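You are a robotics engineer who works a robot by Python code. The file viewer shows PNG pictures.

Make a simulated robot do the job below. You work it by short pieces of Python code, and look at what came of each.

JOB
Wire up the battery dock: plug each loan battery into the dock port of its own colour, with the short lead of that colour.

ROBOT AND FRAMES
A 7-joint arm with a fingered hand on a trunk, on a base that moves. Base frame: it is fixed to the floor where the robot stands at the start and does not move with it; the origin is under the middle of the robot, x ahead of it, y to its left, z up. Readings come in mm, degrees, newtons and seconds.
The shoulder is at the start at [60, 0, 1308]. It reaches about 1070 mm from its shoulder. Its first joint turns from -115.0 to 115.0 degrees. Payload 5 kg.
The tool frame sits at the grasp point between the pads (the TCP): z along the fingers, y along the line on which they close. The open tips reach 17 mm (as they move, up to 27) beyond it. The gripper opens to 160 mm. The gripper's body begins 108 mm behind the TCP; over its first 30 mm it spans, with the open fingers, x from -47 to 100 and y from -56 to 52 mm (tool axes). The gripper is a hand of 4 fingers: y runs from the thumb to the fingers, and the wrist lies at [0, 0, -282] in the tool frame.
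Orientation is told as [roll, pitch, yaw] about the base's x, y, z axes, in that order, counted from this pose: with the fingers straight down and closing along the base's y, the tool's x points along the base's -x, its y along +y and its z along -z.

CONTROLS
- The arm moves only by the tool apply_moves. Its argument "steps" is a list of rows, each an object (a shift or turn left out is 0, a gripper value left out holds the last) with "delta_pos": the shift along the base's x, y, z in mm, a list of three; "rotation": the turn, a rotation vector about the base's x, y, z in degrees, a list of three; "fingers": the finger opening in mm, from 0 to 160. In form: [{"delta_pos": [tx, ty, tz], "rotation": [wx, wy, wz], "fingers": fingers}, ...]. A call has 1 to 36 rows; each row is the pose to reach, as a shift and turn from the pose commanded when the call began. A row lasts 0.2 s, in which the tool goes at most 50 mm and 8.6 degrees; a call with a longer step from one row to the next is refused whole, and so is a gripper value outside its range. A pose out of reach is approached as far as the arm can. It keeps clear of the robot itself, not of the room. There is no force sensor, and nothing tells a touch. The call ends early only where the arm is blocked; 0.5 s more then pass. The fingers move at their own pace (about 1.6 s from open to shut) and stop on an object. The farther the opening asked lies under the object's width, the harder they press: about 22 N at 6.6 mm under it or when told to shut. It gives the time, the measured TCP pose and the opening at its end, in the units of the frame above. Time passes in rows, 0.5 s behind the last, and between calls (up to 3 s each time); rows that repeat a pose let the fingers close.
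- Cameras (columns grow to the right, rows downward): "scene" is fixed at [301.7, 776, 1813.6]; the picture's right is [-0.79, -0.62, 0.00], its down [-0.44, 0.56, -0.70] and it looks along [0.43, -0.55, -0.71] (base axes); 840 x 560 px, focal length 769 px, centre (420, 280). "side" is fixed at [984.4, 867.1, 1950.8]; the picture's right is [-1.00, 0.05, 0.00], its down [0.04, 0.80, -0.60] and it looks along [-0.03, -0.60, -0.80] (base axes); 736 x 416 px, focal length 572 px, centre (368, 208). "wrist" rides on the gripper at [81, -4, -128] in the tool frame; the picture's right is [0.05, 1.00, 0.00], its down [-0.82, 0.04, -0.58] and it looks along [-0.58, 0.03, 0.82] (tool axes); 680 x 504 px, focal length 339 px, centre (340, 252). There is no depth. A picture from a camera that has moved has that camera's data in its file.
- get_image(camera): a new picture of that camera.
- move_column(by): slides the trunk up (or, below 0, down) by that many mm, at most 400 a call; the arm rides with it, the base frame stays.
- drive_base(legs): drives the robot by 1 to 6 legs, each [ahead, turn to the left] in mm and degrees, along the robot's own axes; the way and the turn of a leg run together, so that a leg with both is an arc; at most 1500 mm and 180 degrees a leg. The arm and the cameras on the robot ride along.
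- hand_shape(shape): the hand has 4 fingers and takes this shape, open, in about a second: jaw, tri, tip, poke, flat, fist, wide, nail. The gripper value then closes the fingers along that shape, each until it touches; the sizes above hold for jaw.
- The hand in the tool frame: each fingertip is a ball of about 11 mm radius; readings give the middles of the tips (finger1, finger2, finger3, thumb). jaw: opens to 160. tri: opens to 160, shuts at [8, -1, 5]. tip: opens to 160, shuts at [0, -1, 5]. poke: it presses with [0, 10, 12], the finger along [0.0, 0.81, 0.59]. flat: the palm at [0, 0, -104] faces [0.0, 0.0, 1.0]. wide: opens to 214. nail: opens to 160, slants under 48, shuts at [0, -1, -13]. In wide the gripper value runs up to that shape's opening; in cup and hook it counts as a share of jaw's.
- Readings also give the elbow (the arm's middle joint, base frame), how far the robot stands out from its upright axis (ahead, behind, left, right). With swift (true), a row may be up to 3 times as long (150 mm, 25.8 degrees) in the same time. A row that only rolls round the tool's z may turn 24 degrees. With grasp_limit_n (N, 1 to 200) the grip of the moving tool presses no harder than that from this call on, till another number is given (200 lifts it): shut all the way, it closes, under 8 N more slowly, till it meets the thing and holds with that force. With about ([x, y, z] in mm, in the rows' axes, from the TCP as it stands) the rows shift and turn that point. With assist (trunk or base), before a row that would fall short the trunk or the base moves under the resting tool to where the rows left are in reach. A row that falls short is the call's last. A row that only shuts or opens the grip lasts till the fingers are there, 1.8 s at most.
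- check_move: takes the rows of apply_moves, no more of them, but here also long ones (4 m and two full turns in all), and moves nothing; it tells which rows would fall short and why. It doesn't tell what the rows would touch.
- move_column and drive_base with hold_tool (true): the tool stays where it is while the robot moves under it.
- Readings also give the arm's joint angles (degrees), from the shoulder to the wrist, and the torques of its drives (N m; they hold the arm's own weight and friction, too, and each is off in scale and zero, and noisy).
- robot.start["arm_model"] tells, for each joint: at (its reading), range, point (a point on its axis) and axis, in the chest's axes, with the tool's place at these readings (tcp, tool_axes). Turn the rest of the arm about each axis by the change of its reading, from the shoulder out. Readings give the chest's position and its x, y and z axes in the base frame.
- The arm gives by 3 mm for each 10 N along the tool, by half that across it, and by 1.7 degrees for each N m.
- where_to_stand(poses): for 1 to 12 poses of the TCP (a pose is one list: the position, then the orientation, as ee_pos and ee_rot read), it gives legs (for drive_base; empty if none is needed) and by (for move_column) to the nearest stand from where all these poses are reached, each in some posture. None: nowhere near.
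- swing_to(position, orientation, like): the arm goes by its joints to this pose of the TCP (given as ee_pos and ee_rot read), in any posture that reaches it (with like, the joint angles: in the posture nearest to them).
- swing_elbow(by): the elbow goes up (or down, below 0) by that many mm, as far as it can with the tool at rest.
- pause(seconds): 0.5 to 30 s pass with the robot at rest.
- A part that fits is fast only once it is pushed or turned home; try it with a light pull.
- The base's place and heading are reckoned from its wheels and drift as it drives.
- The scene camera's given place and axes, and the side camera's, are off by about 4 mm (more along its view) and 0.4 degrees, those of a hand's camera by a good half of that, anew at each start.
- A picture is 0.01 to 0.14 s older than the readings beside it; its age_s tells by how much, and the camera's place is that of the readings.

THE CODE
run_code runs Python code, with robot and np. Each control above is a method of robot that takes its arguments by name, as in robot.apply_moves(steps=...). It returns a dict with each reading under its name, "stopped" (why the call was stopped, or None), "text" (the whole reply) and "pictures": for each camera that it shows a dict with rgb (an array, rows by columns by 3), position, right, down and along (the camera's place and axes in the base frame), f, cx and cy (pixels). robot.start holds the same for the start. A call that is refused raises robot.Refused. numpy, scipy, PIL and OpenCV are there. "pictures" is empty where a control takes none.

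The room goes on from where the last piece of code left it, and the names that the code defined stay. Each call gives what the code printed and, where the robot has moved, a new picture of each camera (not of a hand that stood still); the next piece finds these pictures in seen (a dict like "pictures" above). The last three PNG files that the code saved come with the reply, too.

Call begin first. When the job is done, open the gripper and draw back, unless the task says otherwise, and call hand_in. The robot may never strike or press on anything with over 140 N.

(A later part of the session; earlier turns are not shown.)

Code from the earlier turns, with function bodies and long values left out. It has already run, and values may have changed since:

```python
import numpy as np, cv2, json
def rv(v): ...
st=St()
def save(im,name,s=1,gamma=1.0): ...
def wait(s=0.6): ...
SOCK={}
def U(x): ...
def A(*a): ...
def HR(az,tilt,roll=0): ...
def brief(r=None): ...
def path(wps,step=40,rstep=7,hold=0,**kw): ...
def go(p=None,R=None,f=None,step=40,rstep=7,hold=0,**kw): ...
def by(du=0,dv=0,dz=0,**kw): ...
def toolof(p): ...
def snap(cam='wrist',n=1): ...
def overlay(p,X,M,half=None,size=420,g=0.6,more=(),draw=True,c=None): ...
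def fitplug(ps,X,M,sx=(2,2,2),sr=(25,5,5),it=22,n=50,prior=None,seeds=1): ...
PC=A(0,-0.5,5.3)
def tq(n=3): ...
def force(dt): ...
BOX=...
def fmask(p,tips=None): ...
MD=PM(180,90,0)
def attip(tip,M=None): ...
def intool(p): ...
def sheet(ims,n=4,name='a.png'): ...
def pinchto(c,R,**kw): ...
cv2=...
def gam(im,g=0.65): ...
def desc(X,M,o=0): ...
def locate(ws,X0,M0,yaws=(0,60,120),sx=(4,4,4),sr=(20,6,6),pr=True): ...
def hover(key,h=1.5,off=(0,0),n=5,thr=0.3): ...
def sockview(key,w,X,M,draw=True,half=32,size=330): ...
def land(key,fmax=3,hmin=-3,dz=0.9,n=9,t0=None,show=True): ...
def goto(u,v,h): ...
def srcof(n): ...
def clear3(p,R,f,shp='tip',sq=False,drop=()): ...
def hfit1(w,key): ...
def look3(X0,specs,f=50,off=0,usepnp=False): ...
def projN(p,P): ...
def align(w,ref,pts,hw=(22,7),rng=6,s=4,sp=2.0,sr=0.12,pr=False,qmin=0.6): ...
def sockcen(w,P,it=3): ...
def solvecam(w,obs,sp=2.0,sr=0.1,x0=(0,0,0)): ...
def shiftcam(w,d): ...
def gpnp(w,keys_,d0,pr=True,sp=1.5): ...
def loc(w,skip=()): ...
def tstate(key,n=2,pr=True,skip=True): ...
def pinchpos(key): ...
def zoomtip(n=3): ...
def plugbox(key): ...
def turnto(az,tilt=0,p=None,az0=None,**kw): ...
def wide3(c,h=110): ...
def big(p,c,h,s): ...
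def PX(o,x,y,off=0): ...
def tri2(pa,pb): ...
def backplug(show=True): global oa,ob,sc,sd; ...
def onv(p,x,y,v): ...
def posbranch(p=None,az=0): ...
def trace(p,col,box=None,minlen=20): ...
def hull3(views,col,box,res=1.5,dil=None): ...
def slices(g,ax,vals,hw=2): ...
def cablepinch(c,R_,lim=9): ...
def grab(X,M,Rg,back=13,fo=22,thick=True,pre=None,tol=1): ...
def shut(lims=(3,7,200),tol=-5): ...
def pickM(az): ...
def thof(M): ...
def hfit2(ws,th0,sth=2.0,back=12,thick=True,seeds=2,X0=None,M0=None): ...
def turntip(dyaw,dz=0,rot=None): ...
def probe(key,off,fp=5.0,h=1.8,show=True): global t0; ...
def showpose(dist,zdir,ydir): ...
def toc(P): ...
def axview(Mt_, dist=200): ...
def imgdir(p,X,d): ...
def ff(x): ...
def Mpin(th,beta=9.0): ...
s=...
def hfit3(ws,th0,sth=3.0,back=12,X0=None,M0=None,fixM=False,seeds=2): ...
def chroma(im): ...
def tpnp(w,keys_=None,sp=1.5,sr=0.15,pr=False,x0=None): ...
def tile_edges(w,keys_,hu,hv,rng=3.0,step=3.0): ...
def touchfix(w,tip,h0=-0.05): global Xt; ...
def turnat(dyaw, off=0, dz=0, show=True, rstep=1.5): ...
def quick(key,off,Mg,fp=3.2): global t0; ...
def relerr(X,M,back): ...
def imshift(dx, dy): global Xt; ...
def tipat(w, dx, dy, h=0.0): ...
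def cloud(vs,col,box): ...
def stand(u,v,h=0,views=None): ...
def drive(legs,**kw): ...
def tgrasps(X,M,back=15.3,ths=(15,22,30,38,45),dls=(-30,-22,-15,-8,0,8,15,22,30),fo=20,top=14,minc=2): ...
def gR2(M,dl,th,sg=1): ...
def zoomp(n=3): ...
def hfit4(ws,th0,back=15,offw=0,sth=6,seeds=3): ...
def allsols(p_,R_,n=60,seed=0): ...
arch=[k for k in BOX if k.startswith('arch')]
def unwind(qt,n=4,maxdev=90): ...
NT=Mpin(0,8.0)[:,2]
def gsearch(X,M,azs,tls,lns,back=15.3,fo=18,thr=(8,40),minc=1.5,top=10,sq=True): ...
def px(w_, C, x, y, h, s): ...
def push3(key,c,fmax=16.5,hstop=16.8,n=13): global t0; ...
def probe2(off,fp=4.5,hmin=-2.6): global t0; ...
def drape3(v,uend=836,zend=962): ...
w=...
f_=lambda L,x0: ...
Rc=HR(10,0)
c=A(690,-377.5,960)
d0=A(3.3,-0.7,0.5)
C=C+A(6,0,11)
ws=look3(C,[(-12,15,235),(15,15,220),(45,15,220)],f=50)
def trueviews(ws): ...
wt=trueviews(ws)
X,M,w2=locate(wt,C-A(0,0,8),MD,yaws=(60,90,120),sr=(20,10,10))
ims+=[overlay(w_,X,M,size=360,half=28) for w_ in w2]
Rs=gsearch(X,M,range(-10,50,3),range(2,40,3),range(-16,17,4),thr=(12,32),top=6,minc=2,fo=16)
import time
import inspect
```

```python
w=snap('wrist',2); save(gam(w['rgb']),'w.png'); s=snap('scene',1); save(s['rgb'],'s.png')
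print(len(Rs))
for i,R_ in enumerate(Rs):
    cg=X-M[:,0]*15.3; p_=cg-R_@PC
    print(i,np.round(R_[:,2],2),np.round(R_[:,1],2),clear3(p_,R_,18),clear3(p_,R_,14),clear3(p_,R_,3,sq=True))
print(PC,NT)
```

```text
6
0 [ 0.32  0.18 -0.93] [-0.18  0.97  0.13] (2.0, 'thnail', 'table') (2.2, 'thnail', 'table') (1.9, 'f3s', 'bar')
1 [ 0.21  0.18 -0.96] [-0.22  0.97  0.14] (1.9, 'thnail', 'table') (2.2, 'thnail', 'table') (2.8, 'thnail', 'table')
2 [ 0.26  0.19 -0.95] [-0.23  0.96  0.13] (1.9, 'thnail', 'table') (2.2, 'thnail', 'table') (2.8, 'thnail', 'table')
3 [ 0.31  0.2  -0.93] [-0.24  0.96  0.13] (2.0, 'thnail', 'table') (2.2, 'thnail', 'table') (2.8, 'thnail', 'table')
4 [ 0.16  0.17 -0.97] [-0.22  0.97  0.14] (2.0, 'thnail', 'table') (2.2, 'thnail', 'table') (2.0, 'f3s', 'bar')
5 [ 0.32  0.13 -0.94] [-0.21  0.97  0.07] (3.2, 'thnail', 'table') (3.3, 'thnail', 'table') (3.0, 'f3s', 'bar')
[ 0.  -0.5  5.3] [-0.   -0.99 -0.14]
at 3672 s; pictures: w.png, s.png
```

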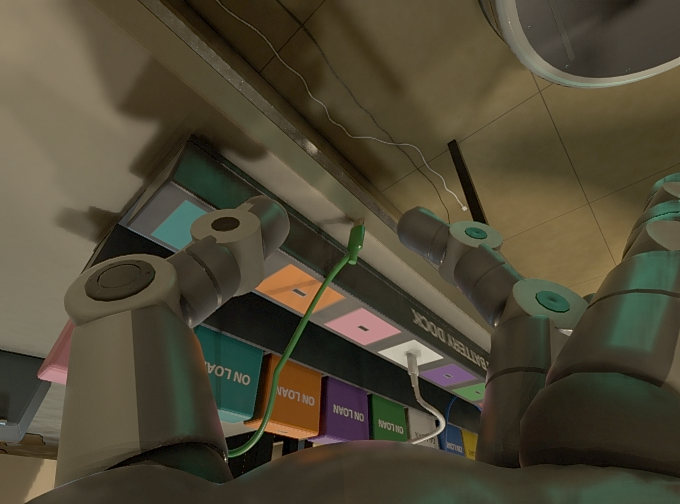

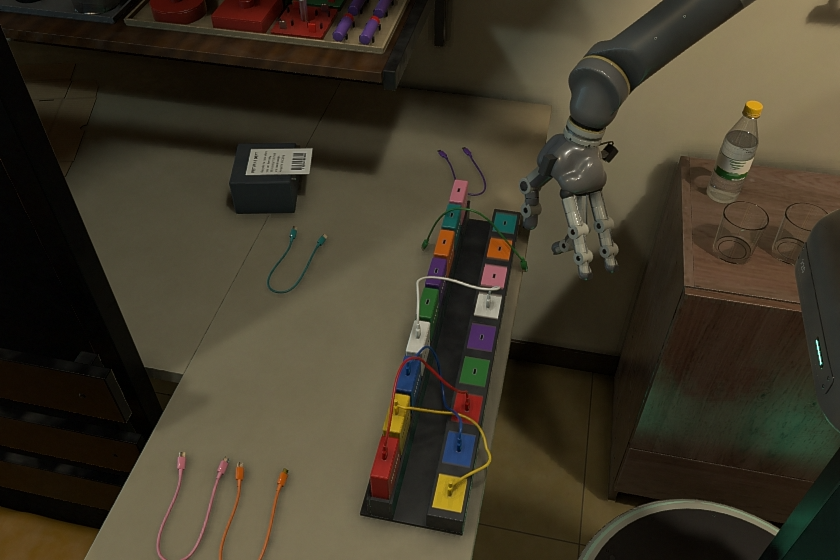

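```python
ims=[]
offs=A(3,-1.2,0); Rg=Rs[5]; Xk=X-offs; cg=Xk-M[:,0]*15.3
pinchto(cg+A(-45,0,18),Rg,f=18,hold=2); brief()
w=snap('wrist',2); wt=trueviews([w])[0]
pinchto(cg+A(-22,0,4),Rg,hold=3); t0=tq(3)
w=snap('wrist',2); wt=trueviews([w])[0]
ims.append(overlay(wt,X,M,size=400,half=50)); 
fmask(wt); r_=max(fitplug([wt],X,M,sx=(1.0,1.0,1.0),sr=(2,0.5,0.5),seeds=1,it=14),key=lambda r:r[0]); print(desc(r_[1],r_[2]))
ims.append(overlay(wt,r_[1],r_[2],size=400,half=50))
save(sheet(ims,2),'a.png'); save(gam(w['rgb']),'w.png'); brief()
```

```text
t 3674.2 at [ 595.9 -374.   925.3] err [ 0.6 -0.4  2.4] rerr [ 0.  -0.1  0.1] gap 16.4 q [  78   58   31  118  -49    9 -118] elb [ 313. -417. 1533.] 
tpnp [ 2.91 -0.81 -0.11 -0.11  0.05 -0.  ] 101 rms 0.1
tpnp [ 2.37 -0.13 -1.64 -0.09  0.07 -0.07] 101 rms 0.11
X [ 642.5 -374.1  884.4] lean [10.1  0.3] yaw -84.4
Traceback (most recent call last):
  File "code504", line 10, in <module>
    save(sheet(ims,2),'a.png'); save(gam(w['rgb']),'w.png'); brief()
    ~~~~^^^^^^^^^^^^^^^^^^^^^^
  File "code5", line 20, in save
    Image.fromarray(im).save(name)
    ~~~~~~~~~~~~~~~^^^^
AttributeError: 'NoneType' object has no attribute '__array_interface__'
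at 3676 s; pictures: scene, wrist, side, a.png
```

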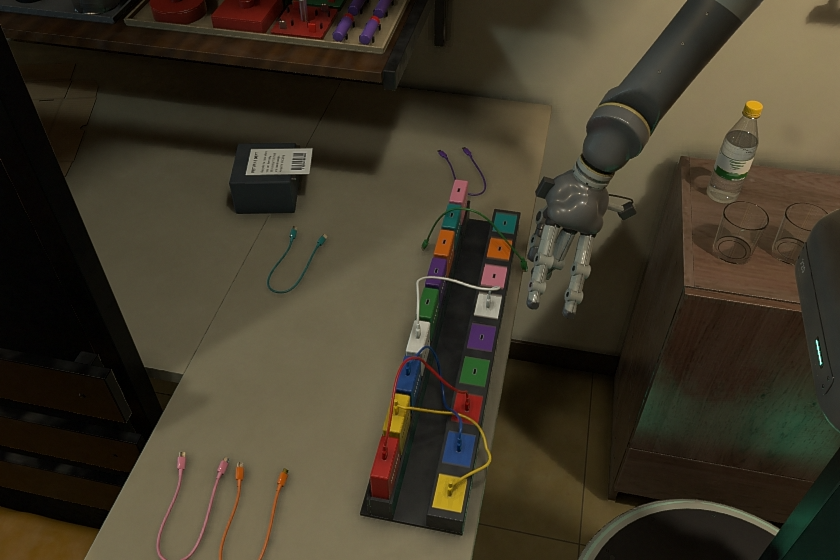

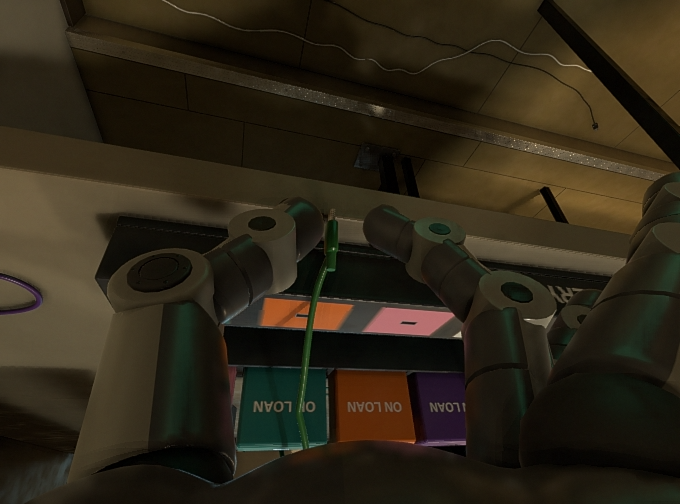

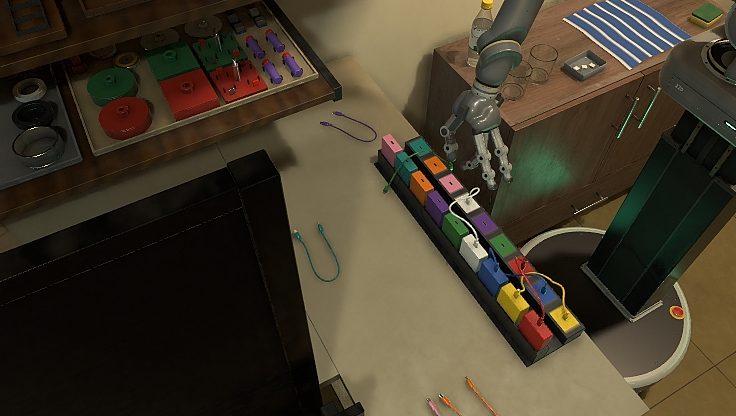

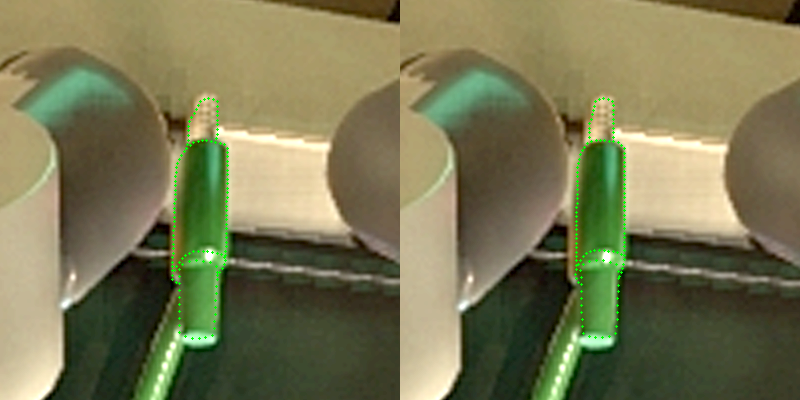

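```python
ims=[]
Xa,Ma=r_[1],r_[2]
X=(X+Xa)/2
cgT=X-M[:,0]*15.3
def trueerr(cT):
    w=snap('wrist',2); q=tpnp(w,sp=3); q=tpnp(w,sp=3,x0=q['dx'][:3]); tp,tR=toolof(q); e=cT-(tp+tR@PC); return e,q
e,q=trueerr(cgT); print(e)
d=Rg[:,2]-M[:,0]*(Rg[:,2]@M[:,0]); d/=np.linalg.norm(d); print('d',d)
for back_ in (12,5,0):
    tgt=cgT-d*back_+A(0,0,0.5)
    e,q=trueerr(tgt); by(*e,hold=2,tol=-10,step=8); F=force(tq(3)-t0)
    e,q=trueerr(cgT); print(back_,'F',np.round(F,1),'e',np.round(e,1))
    ims.append(overlay(q,X,M,size=400,half=50))
    if np.linalg.norm(F)>5: break
sheet(ims,3)
```

```text
[23.16 -0.57 -3.75]
d [ 0.95  0.25 -0.17]
12 F [ 0.1 -0.  -1. ] e [12.   3.  -3.4]
5 F [ 0.5  0.1 -1.6] e [ 4.7  0.8 -0.5]
0 F [-0.8  0.3 -1.6] e [-0.9 -0.  -0.4]
at 3682 s; pictures: scene, wrist, side, a.png
```

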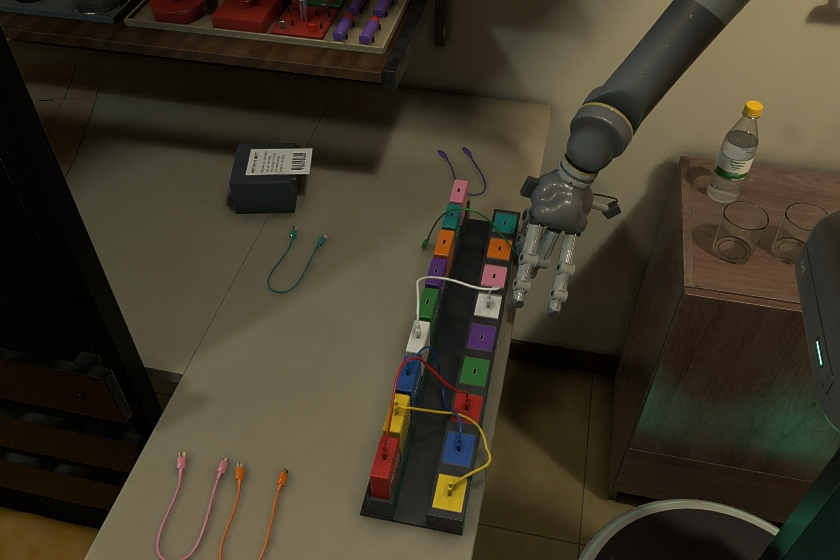

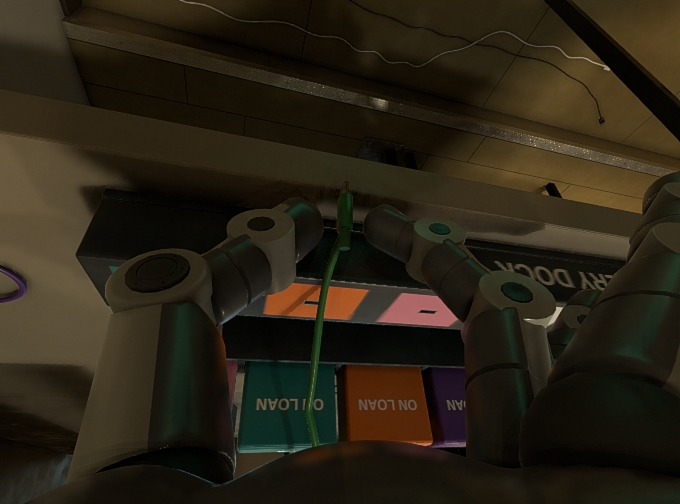

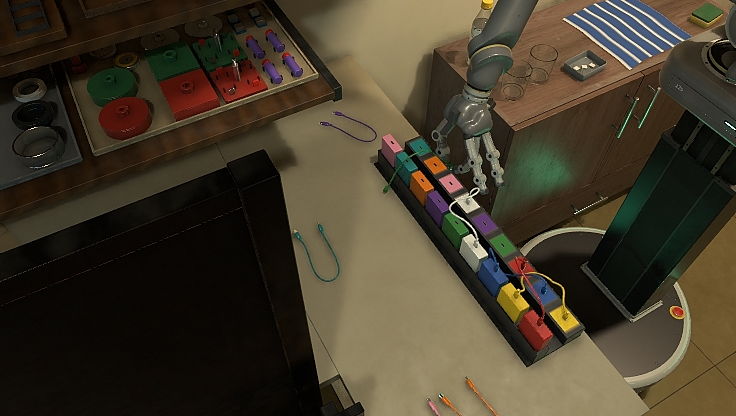

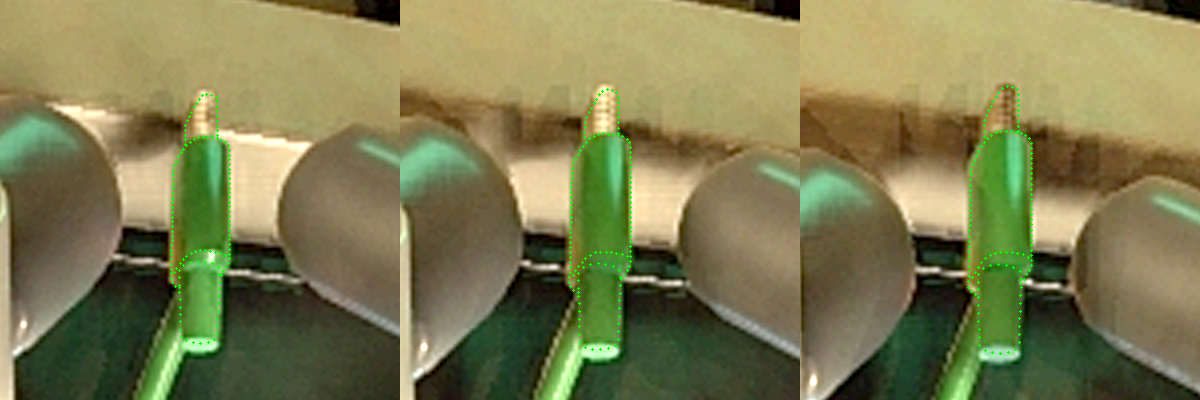

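```python
ims=[]
go(f=4,hold=5,tol=-10,grasp_limit_n=6); print('gap',st.r['finger_gap'],np.round(force(tq(3)-t0),1))
w=snap('wrist',2); ims.append(gam(cv2.resize(w['rgb'][130:290,260:420],(400,400))))
by(-3,0,22,step=8,tol=-10,hold=1); print('gap',st.r['finger_gap'])
w=snap('wrist',2); ims.append(gam(cv2.resize(w['rgb'][130:290,260:420],(400,400))))
shut()
w=snap('wrist',2); ims.append(gam(cv2.resize(w['rgb'][130:290,260:420],(400,400))))
sheet(ims,3); brief()
```

```text
gap 4.5 [ 0.4  0.1 -1.4]
gap 3.2
gap 2.5 gap 3.5 gap 2.3 
t 3689.2 at [ 639.9 -374.7  926.8] err [ 0.9 -0.1 -0.8] rerr [-0.1 -0.   0. ] gap 2.3 q [  74   60   33  113  -49   13 -118] elb [ 336. -412. 1525.]
at 3689 s; pictures: scene, wrist, side, a.png
```

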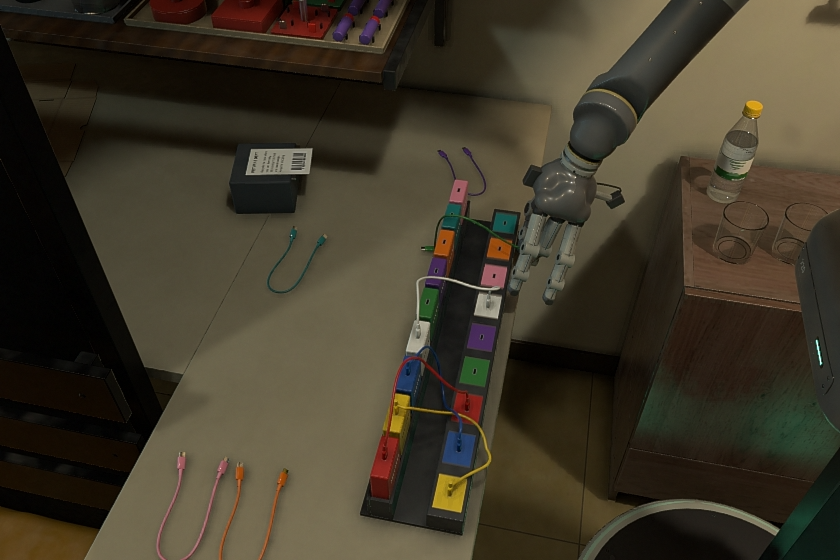

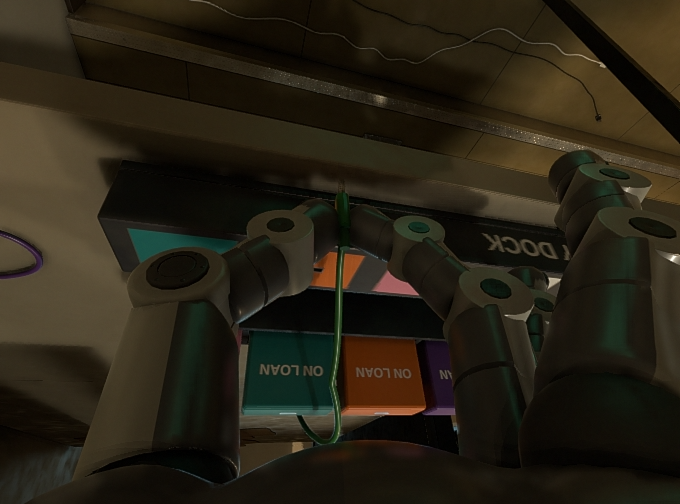

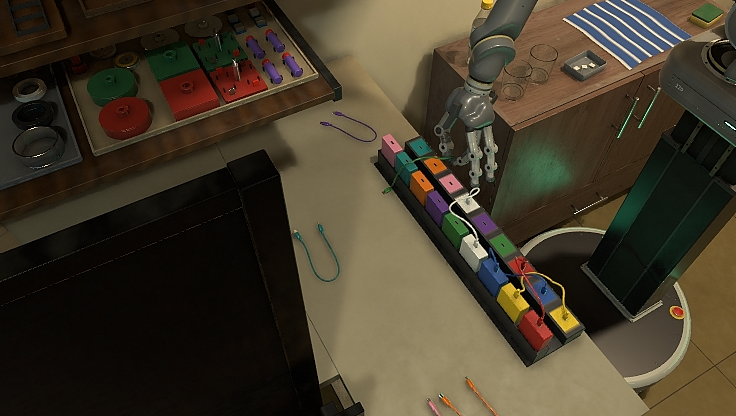

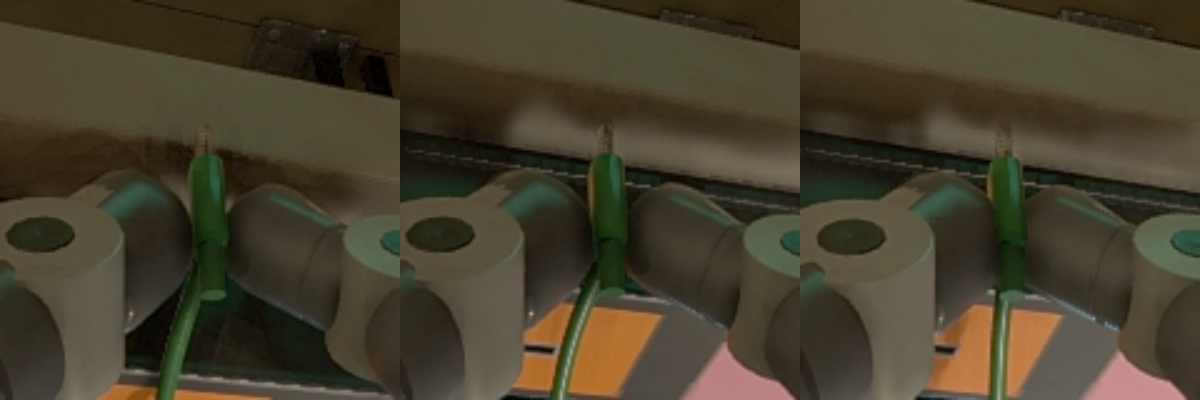

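```python
ws=[]
go(A(645,-374,990),HR(8,15),step=15,hold=1); ws.append(snap('wrist',3))
go(A(700,-374,1080),HR(4,8),step=15,hold=1); ws.append(snap('wrist',3))
go(A(760,-374,1200),HR(0,0),step=15,hold=1); ws.append(snap('wrist',3))
go(A(740,-374,1290),HR(0,0),step=20,hold=4); ws.append(snap('wrist',3))
brief()
Xt,Mt=hfit4(ws,30)
ims=[overlay(intool(w),Xt,Mt,size=330,half=35) for w in ws]; sheet(ims,4)
```

```text
t 3698.7 at [ 740.7 -373.7 1290. ] err [ 0.7  0.3 -0. ] rerr [ 0.   0.1 -0.2] gap 2.3 q [  54   32   36   84  -44   84 -130] elb [ 378. -256. 1665.] 
  0.480 th 32.1 side -5.1 roll -5.3 pinch in plug [-17.3  -0.4  -0.1] tip [12.5 -2.9 25.6]
  0.480 th 32.2 side -5.1 roll -5.4 pinch in plug [-17.2  -0.2  -0.1] tip [12.6 -2.8 25.4]
  0.480 th 32.1 side -5.1 roll -5.4 pinch in plug [-17.3  -0.4  -0.1] tip [12.5 -2.9 25.6]
at 3699 s; pictures: scene, wrist, side, a.png
```

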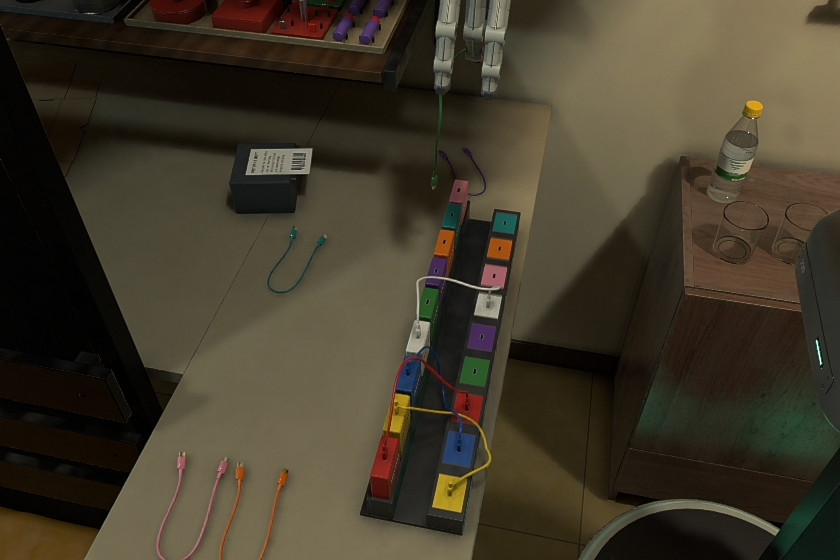

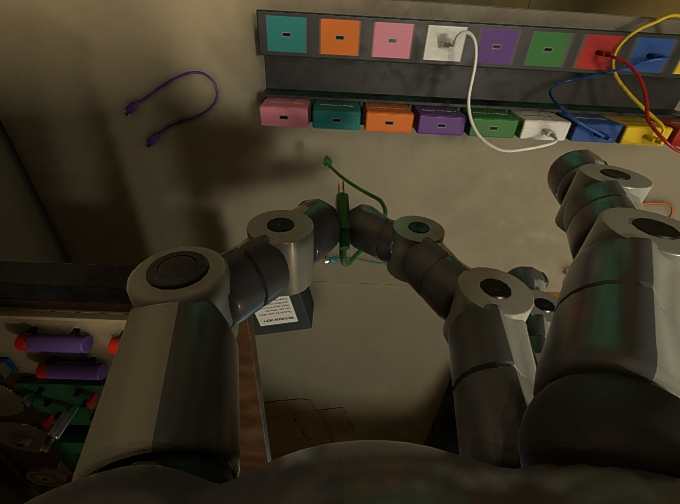

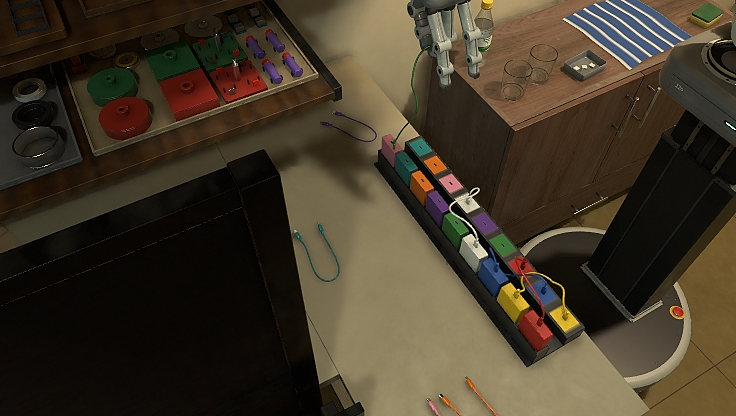

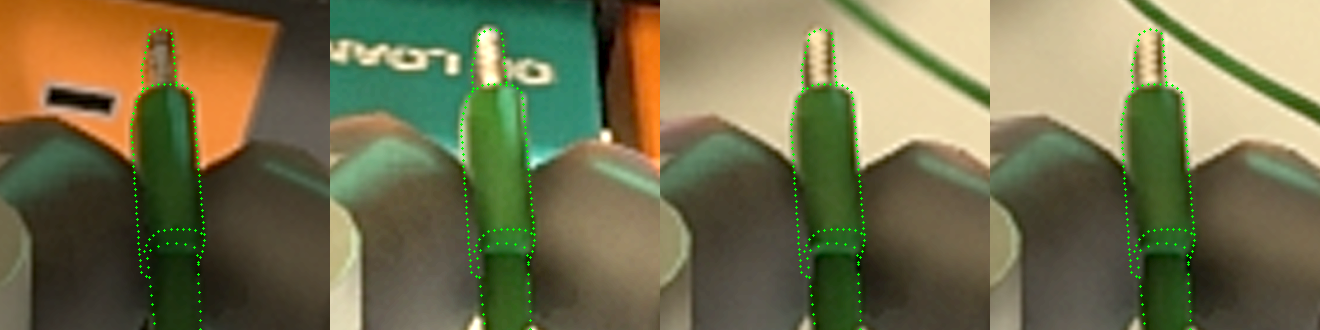

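```python
for key in ('Pgreen','Bgreen'):
    sk=SOCK[key]
    for az in (90,-90):
        MP=pickM(az)
        for ln in (0,-4,-8):
            ML=rv([0,ln,0])@MP
            for h in (0,-5):
                p_,R_=attip(sk+A(0,0,h),ML)
                print(key,az,ln,h,clear3(p_,R_,0,sq=True),np.round(R_[:,2],2))
print([ (k,BOX[k]) for k in BOX][-30:] if isinstance(BOX,dict) else BOX[-30:])
```

```text
Pgreen 90 0 0 (0.5, 'th', 'bats') [-0.12  0.52 -0.84]
Pgreen 90 0 -5 (-2.2, 'th', 'bats') [-0.12  0.52 -0.84]
Pgreen 90 -4 0 (7.0, 'thnail', 'bar') [-0.07  0.52 -0.85]
Pgreen 90 -4 -5 (2.0, 'thnail', 'bar') [-0.07  0.52 -0.85]
Pgreen 90 -8 0 (6.1, 'f2nail', 'bar') [-0.01  0.52 -0.85]
Pgreen 90 -8 -5 (1.1, 'f2nail', 'bar') [-0.01  0.52 -0.85]
Pgreen -90 0 0 (-21.1, 'f1s', 'bats') [ 0.12 -0.52 -0.84]
Pgreen -90 0 -5 (-21.1, 'f1s', 'bats') [ 0.12 -0.52 -0.84]
Pgreen -90 -4 0 (-21.4, 'f1s', 'bats') [ 0.18 -0.52 -0.83]
Pgreen -90 -4 -5 (-21.4, 'f1s', 'bats') [ 0.18 -0.52 -0.83]
Pgreen -90 -8 0 (-21.1, 'f1s', 'bats') [ 0.24 -0.52 -0.82]
Pgreen -90 -8 -5 (-21.1, 'f1s', 'bats') [ 0.24 -0.52 -0.82]
Bgreen 90 0 0 (-5.4, 'th', 'archW4') [-0.12  0.52 -0.84]
Bgreen 90 0 -5 (-3.1, 'f1s', 'archW10') [-0.12  0.52 -0.84]
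Bgreen 90 -4 0 (-7.5, 'th', 'archW4') [-0.07  0.52 -0.85]
Bgreen 90 -4 -5 (-8.5, 'f1s', 'archW10') [-0.07  0.52 -0.85]
Bgreen 90 -8 0 (-9.2, 'th', 'archW4') [-0.01  0.52 -0.85]
Bgreen 90 -8 -5 (-8.9, 'th', 'archW4') [-0.01  0.52 -0.85]
Bgreen -90 0 0 (-3.4, 'f2', 'archW4') [ 0.12 -0.52 -0.84]
Bgreen -90 0 -5 (0.7, 'f2', 'archW4') [ 0.12 -0.52 -0.84]
Bgreen -90 -4 0 (-5.8, 'f2', 'archW4') [ 0.18 -0.52 -0.83]
Bgreen -90 -4 -5 (-1.3, 'f2', 'archW4') [ 0.18 -0.52 -0.83]
Bgreen -90 -8 0 (-7.7, 'f2', 'archW4') [ 0.24 -0.52 -0.82]
Bgreen -90 -8 -5 (-3.0, 'f2', 'archW4') [ 0.24 -0.52 -0.82]
[('panel', (1125, 2500, -45, 110, 0, 1800)), ('printer', (1070, 1205, -575, -408, 870, 956)), ('cab', (-700, 358, -895, -466, 0, 812)), ('bottle', (100, 330, -850, -522, 800, 1025)), ('apron', (674, 730, -895, 280, 818, 850)), ('shelf', (886, 2500, -895, -462, 1146, 2000)), ('archW0', (np.float64(769.0), np.float64(775.4475764660813), np.float64(-119.60289606682275), np.float64(-112.3), np.float64(975.0), np.float64(1009.6273611077725))), ('archW1', (np.float64(769.4475764660813), np.float64(777.9010047443023), np.float64(-133.89648281372624), np.float64(-113.60289606682275), np.float64(1003.6273611077725), np.float64(1028.2317074056161))), ('archW2', (np.float64(771.9010047443023), np.float64(783.5899090706304), np.float64(-160.85118476883852), np.float64(-127.89648281372624), np.float64(1022.2317074056161), np.float64(1032.9155211265818))), ('archW3', (np.float64(777.5899090706304), np.float64(787.2396381426137), np.float64(-183.27747915685538), np.float64(-154.85118476883852), np.float64(1021.9577638275889), np.float64(1032.9155211265818))), ('archW4', (np.float64(775.0534358190667), np.float64(787.2396381426137), np.float64(-200.3492220906746), np.float64(-177.27747915685538), np.float64(1013.8886256940849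), np.float64(1027.957763827589))), ('archW5', (np.float64(759.5581398967308), np.float64(781.0534358190667), np.float64(-216.88069932870786), np.float64(-194.3492220906746), np.float64(1001.3047122898199), np.float64(1019.8886256940849))), ('archW6', (np.float64(747.8791879327644), np.float64(765.5581398967308), np.float64(-222.91142555428056), np.float64(-210.88069932870786), np.float64(993.2554291738667), np.float64(1007.3047122898199))), ('archW7', (np.float64(736.2002359687978), np.float64(753.8791879327644), np.float64(-228.94215177985325), np.float64(-216.91142555428056), np.float64(985.2061460579134), np.float64(999.2554291738667))), ('archW8', (np.float64(709.9899891069953), np.float64(742.2002359687978), np.float64(-228.94215177985325), np.float64(-218.1873275427897), np.float64(983.0189942579541), np.float64(991.2061460579134))), ('archW9', (np.float64(692.4949945534977), np.float64(715.9899891069953), np.float64(-224.59366377139486), np.float64(-218.1873275427897), np.float64(977.509497128977), np.float64(989.0189942579541))), ('archW10', (np.float64(675.0), np.float64(698.4949945534977), np.float64(-225.0), np.float64(-218.59366377139486), np.float64(972.0), np.float64(983.509497128977))), ('archW11', (np.float64(669.0), np.float64(681.0), np.float64(-241.0), np.float64(-219.0), np.float64(959.0), np.float64(978.0))), ('archW12', (np.float64(669.0), np.float64(690.95), np.float64(-250.7), np.float64(-235.0), np.float64(942.4), np.float64(965.0))), ('archW13', (np.float64(684.95), np.float64(690.95), np.float64(-250.7), np.float64(-244.7), np.float64(914.4), np.float64(948.4))), ('table', (646, 1125, -895, 290, 846, 878.4)), ('plate', (665, 800, -481, 118, 870, 883)), ('plugBwhite', (np.float64(768.5), np.float64(775.5), np.float64(-121.3), np.float64(-109.3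), np.float64(978.0), np.float64(995.0))), ('plugByellow', (np.float64(768.5), np.float64(775.5), np.float64(11.100000000000023), np.float64(23.100000000000023), np.float64(978.0), np.float64(995.0))), ('plugPyellow', (np.float64(684.45), np.float64(691.45), np.float64(77.30000000000001), np.float64(89.30000000000001), np.float64(917.4), np.float64(934.4))), ('plugPwhite', (np.float64(684.45), np.float64(691.45), np.float64(-253.7), np.float64(-241.7), np.float64(917.4), np.float64(934.4))), ('plugPblue', (np.float64(684.45), np.float64(691.45), np.float64(11.100000000000023), np.float64(23.100000000000023), np.float64(917.4), np.float64(934.4))), ('plugBblue', (np.float64(768.5), np.float64(775.5), np.float64(-55.099999999999994), np.float64(-43.099999999999994), np.float64(978.0), np.float64(995.0))), ('plugPred', (np.float64(684.45), np.float64(691.45), np.float64(-55.099999999999994), np.float64(-43.099999999999994), np.float64(917.4), np.float64(934.4))), ('plugBred', (np.float64(768.5), np.float64(775.5), np.float64(77.30000000000001), np.float64(89.30000000000001), np.float64(978.0), np.float64(995.0)))]
at 3699 s; pictures: none, as the robot has not moved
```

```python
key='Pgreen'; sk=SOCK[key]; LOC=None
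go(A(610,-374,1290),HR(0,0),step=25)
go(A(575,-150,1200),HR(0,0),step=25)
go(A(575,-130,1080),HR(0,0),step=25,hold=2); brief()
turnto(-270,10,p=A(580,-125,1060)); brief()
w=snap('wrist',3); ims=[overlay(intool(w),Xt,Mt,size=330,half=35)]; sheet(ims,1)
```

```text
t 3705.2 at [ 574.  -130.1 1080.4] err [-1.  -0.1  0.4] rerr [ 0.1  0.2 -0.2] gap 2.3 q [ 42  24  36 138 -41  31 -76] elb [ 379. -190. 1698.] 
every row is in reach
every row is in reach
every row is in reach
t 3715.3 at [ 579.  -124.7 1060.6] err [-1.   0.3  0.6] rerr [0.1 0.2 0. ] gap 2.3 q [ -2  26 -18 135  31  33 121] elb [ 427.  -86. 1688.]
at 3716 s; pictures: scene, wrist, side, a.png
```

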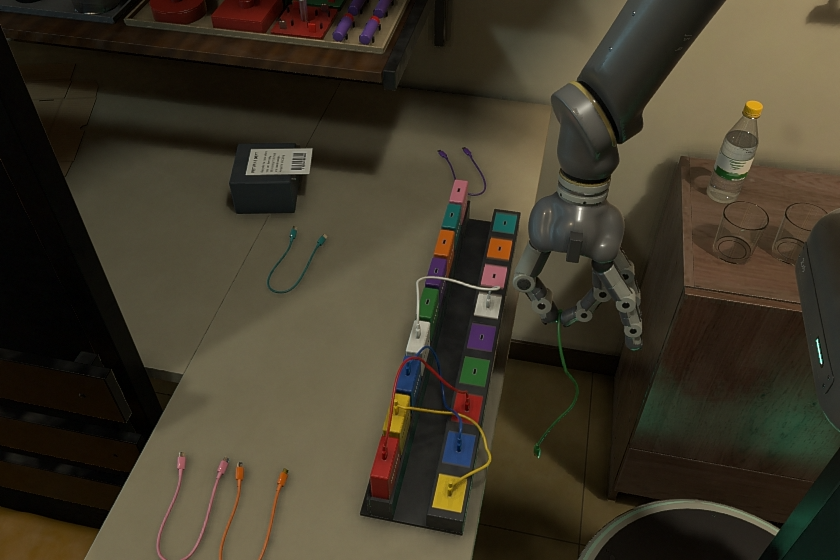

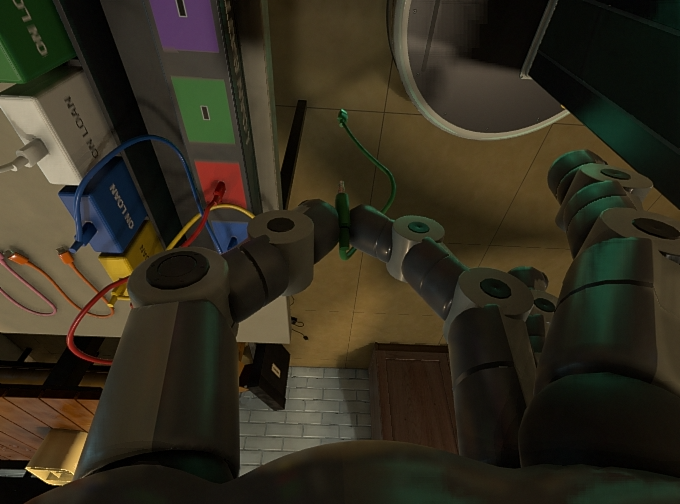

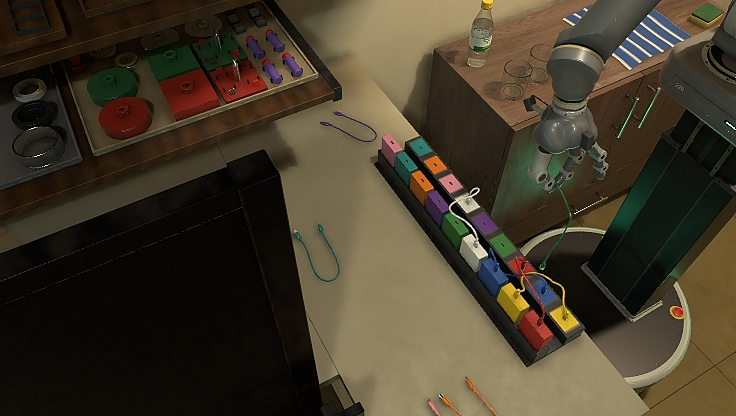

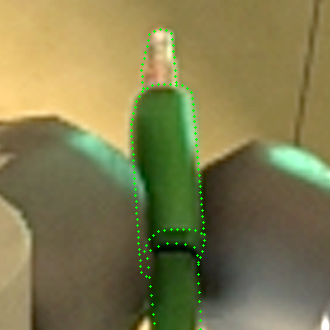

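```python
MP=pickM(90); ML=rv([0,-4,0])@MP
p_,R_=attip(sk+A(0,0,40),ML); print(p_,clear3(p_,R_,0,sq=True))
go(A(590,-120,1020),R_,step=20); go(A(640,-115,995),R_,step=15); go(p_,R_,step=12,hold=3); brief()
w=snap('wrist',3); w1=tpnp(w,sp=3,pr=True); w1=tpnp(w,sp=3,x0=w1['dx'][:3],pr=True); d0=w1['dx'][:3]
def LOC(w,skip): return tpnp(w,x0=d0,sp=3)
ims=[overlay(intool(w),Xt,Mt,size=330,half=35)]
w,X_,M_,tip=tstate(key)
p_,R_=attip(sk+A(0,0,11)-d0,ML); go(p_,R_,step=8,hold=3,tol=0)
w,X_,M_,tip=tstate(key); ims.append(sockview(key,w,X_,M_,True)); sheet(ims,2)
```

```text
[ 685.92 -118.35  985.77] (12.4, 'th', 'archW1')
t 3722.2 at [ 686.2 -117.6  986.4] err [0.3 0.7 0.6] rerr [ 0.  -0.1 -0.2] gap 2.3 q [ 16  51  -6 106  30  58 101] elb [ 533. -176. 1573.] 
tpnp [ 3.54 -2.17 -0.45 -0.12 -0.03  0.03] 123 rms 0.07
tpnp [ 3.57 -2.19 -0.49 -0.11 -0.03  0.04] 122 rms 0.07
  tip [ 2.97 -1.34 40.48]  lean [-4.1  0.2] yaw -0.2 pinch h 64.3 n 124
  tip [-0.07  0.32 13.11]  lean [-4.2  0.2] yaw -0.2 pinch h 37.0 n 95
at 3726 s; pictures: scene, wrist, side, a.png
```

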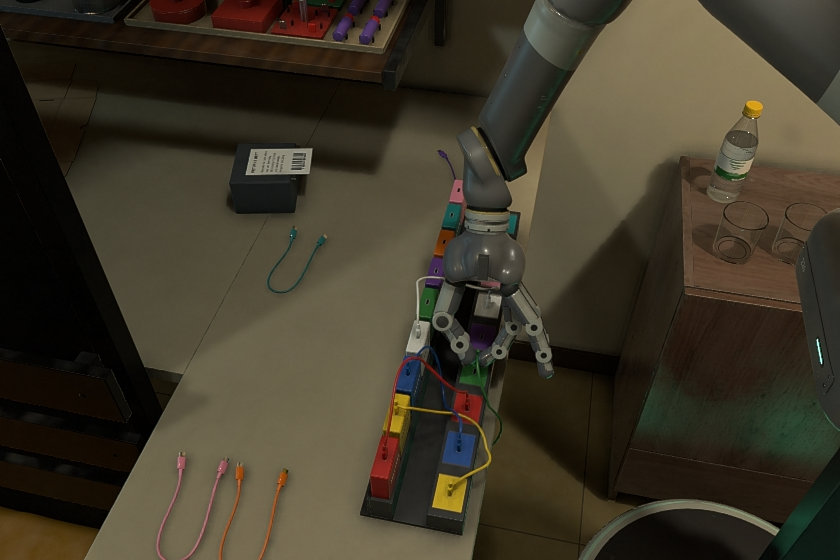

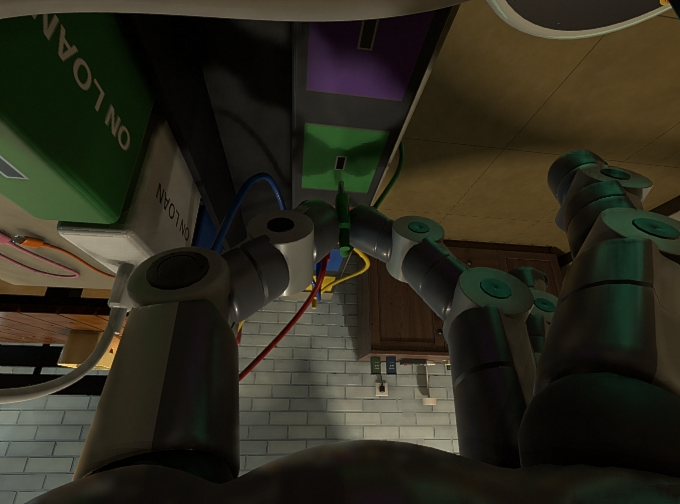

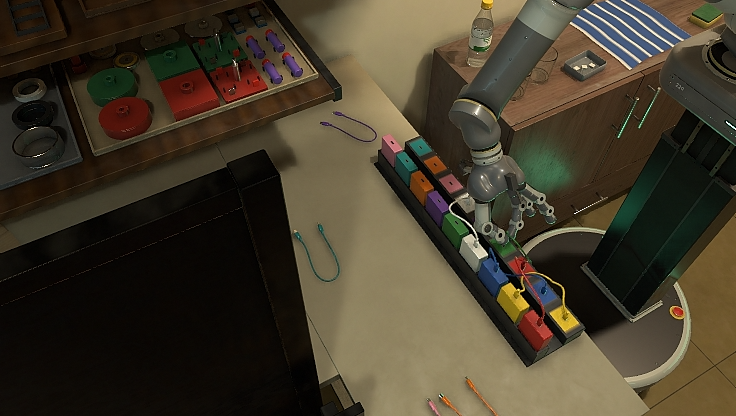

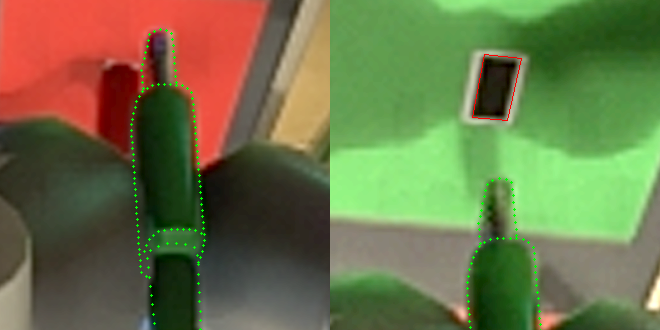

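```python
ims=[]
w,X_,M_,tip=hover(key,h=3.5,n=4); ims.append(sockview(key,w,X_,M_,True))
w,X_,M_,tip,F,t0=land(key,fmax=2.5,hmin=-3,n=8); sheet(ims,4)
```

```text
tip [-0.04  0.26 13.17]  lean [-4.2  0.2] yaw -0.2 pinch h 37.0 n 96
  tip [0.25 0.21 2.57]  lean [-4.2  0. ] yaw -0.2 pinch h 26.4 n 101
  tip [-0.65 -0.18  2.85]  lean [-4.2  0. ] yaw -0.3 pinch h 26.7 n 96
  tip [0.71 0.12 3.4 ]  lean [-4.2 -0. ] yaw -0.3 pinch h 27.2 n 99
F [-0.1  0.1 -0.2]  tip [-1.57 -0.45  2.45]  lean [-4.2 -0. ] yaw -0.3 pinch h 26.3 n 96
F [ 0.1 -0.  -0.2]  tip [-1.56 -0.4   2.41]  lean [-4.2 -0. ] yaw -0.3 pinch h 26.3 n 95
F [ 0.1  0.1 -0.4]  tip [-1.49 -0.36  1.2 ]  lean [-4.3 -0. ] yaw -0.3 pinch h 25.0 n 92
F [ 0.1  0.1 -0.3]  tip [-1.39 -0.4   0.02]  lean [-4.2  0. ] yaw -0.2 pinch h 23.9 n 92
F [ 0.2  0.1 -0.4]  tip [-1.3  -0.46 -1.11]  lean [-4.2  0.1] yaw -0.2 pinch h 22.7 n 88
F [ 0.2 -0.1  0. ]  tip [-0.22 -0.19 -1.21]  lean [-4.2  0. ] yaw -0.2 pinch h 22.6 n 93
F [0.2 0.6 1.7]  tip [-0.16 -0.22 -1.46]  lean [-4.2  0. ] yaw -0.2 pinch h 22.4 n 92
F [-0.2  1.3  4.6]  tip [-0.04  0.03 -1.82]  lean [-4.3  0. ] yaw -0.2 pinch h 22.0 n 89
at 3745 s; pictures: scene, wrist, side, a.png
```

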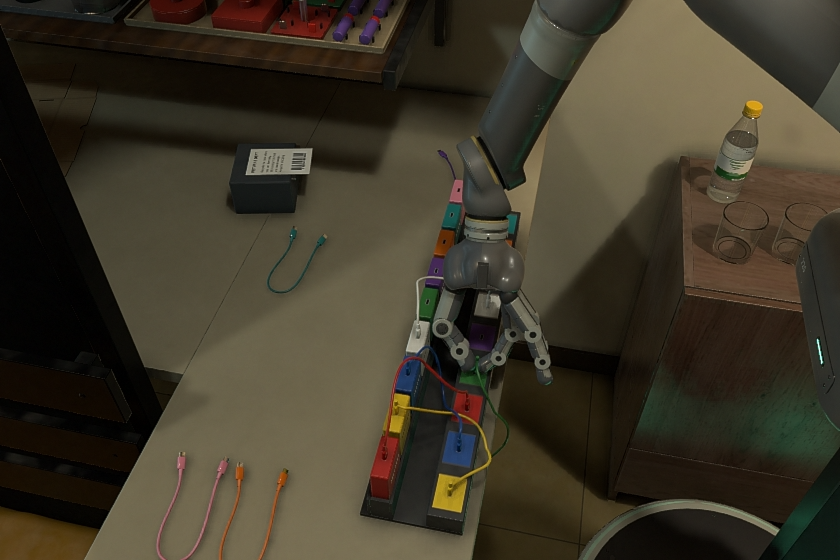

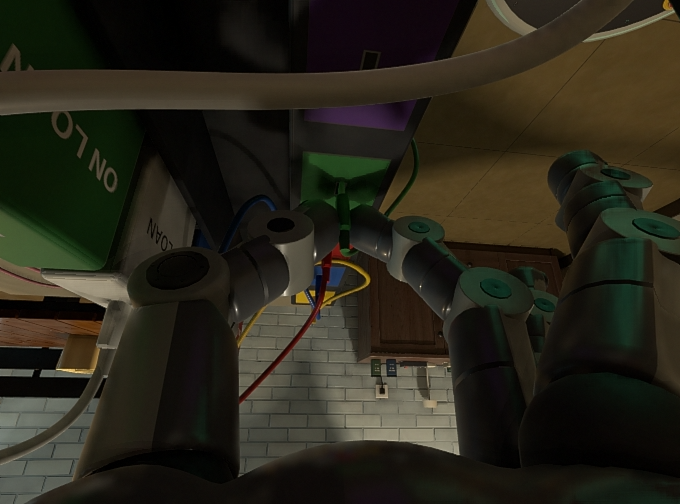

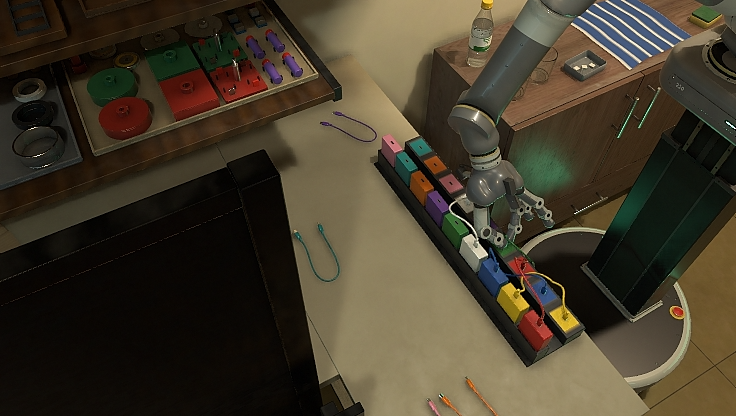

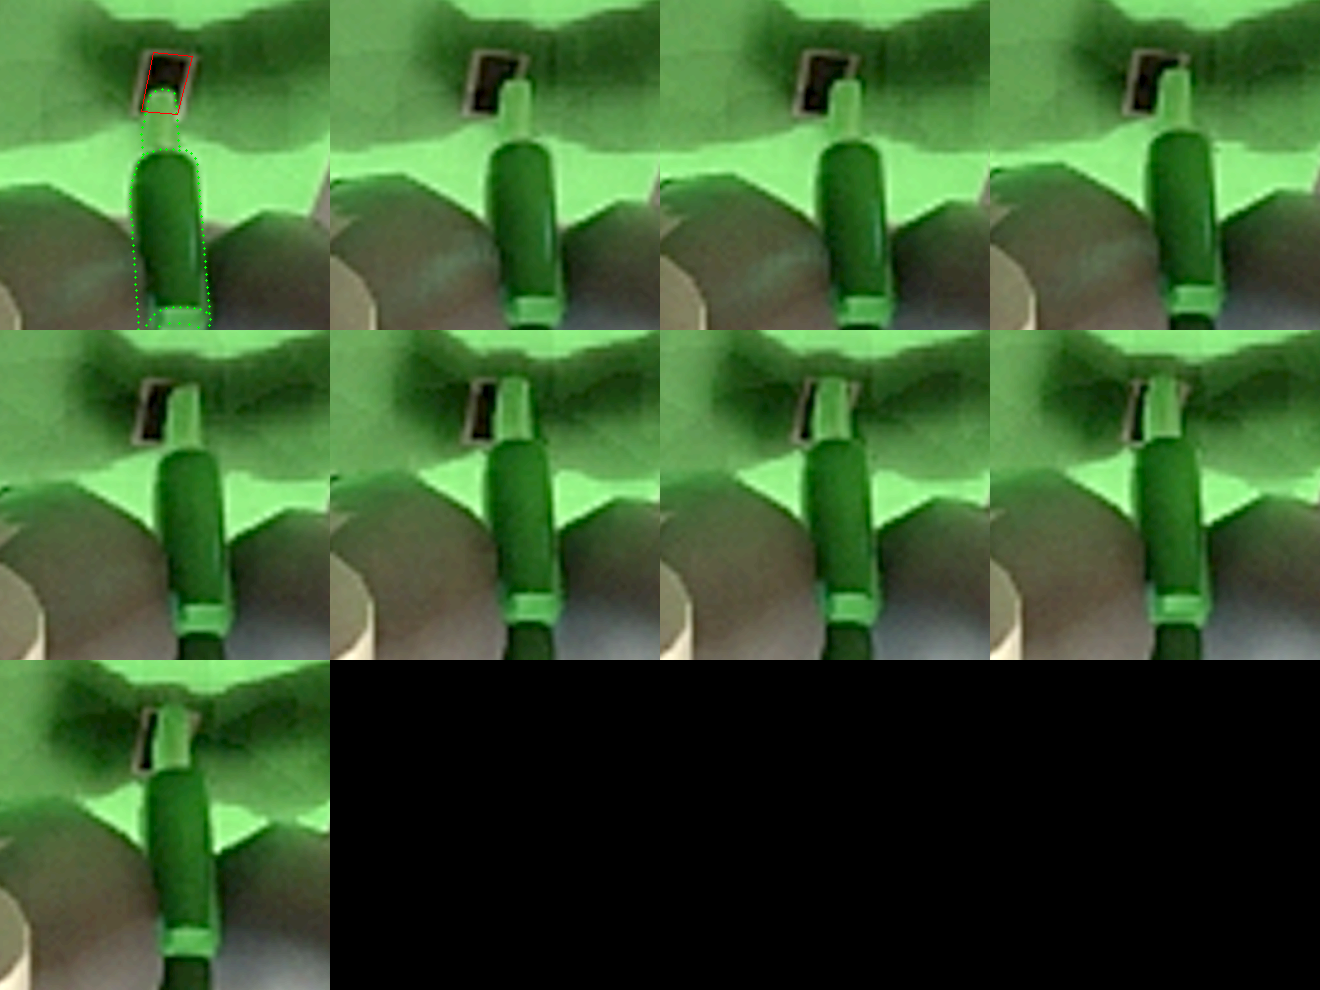

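```python
ims=[]
by(0,0,6,tol=-10,hold=2)
w=snap('wrist',3); ims.append(overlay(intool(w),Xt,Mt,size=330,half=35))
X0_,M0_=Xt.copy(),Mt.copy()
Xn,Mn=hfit4([w],32,back=16)
ims.append(overlay(intool(w),Xn,Mn,size=330,half=35))
w,X_,M_,tip=tstate(key); ims.append(sockview(key,w,X_,M_,True)); sheet(ims,3)
```

```text
0.469 th 30.5 side -5.3 roll -5.1 pinch in plug [-17.2  -0.3  -0. ] tip [11.9 -2.9 25.8]
  0.469 th 30.5 side -4.7 roll -5.2 pinch in plug [-17.4  -0.5  -0.2] tip [11.8 -2.8 26.1]
  0.469 th 30.4 side -5.3 roll -5.1 pinch in plug [-17.3  -0.4  -0. ] tip [11.8 -2.9 26. ]
  tip [-1.02 -0.06  2.02]  lean [-4.2 -0. ] yaw -0.3 pinch h 25.9 n 94
at 3751 s; pictures: scene, wrist, side, a.png
```

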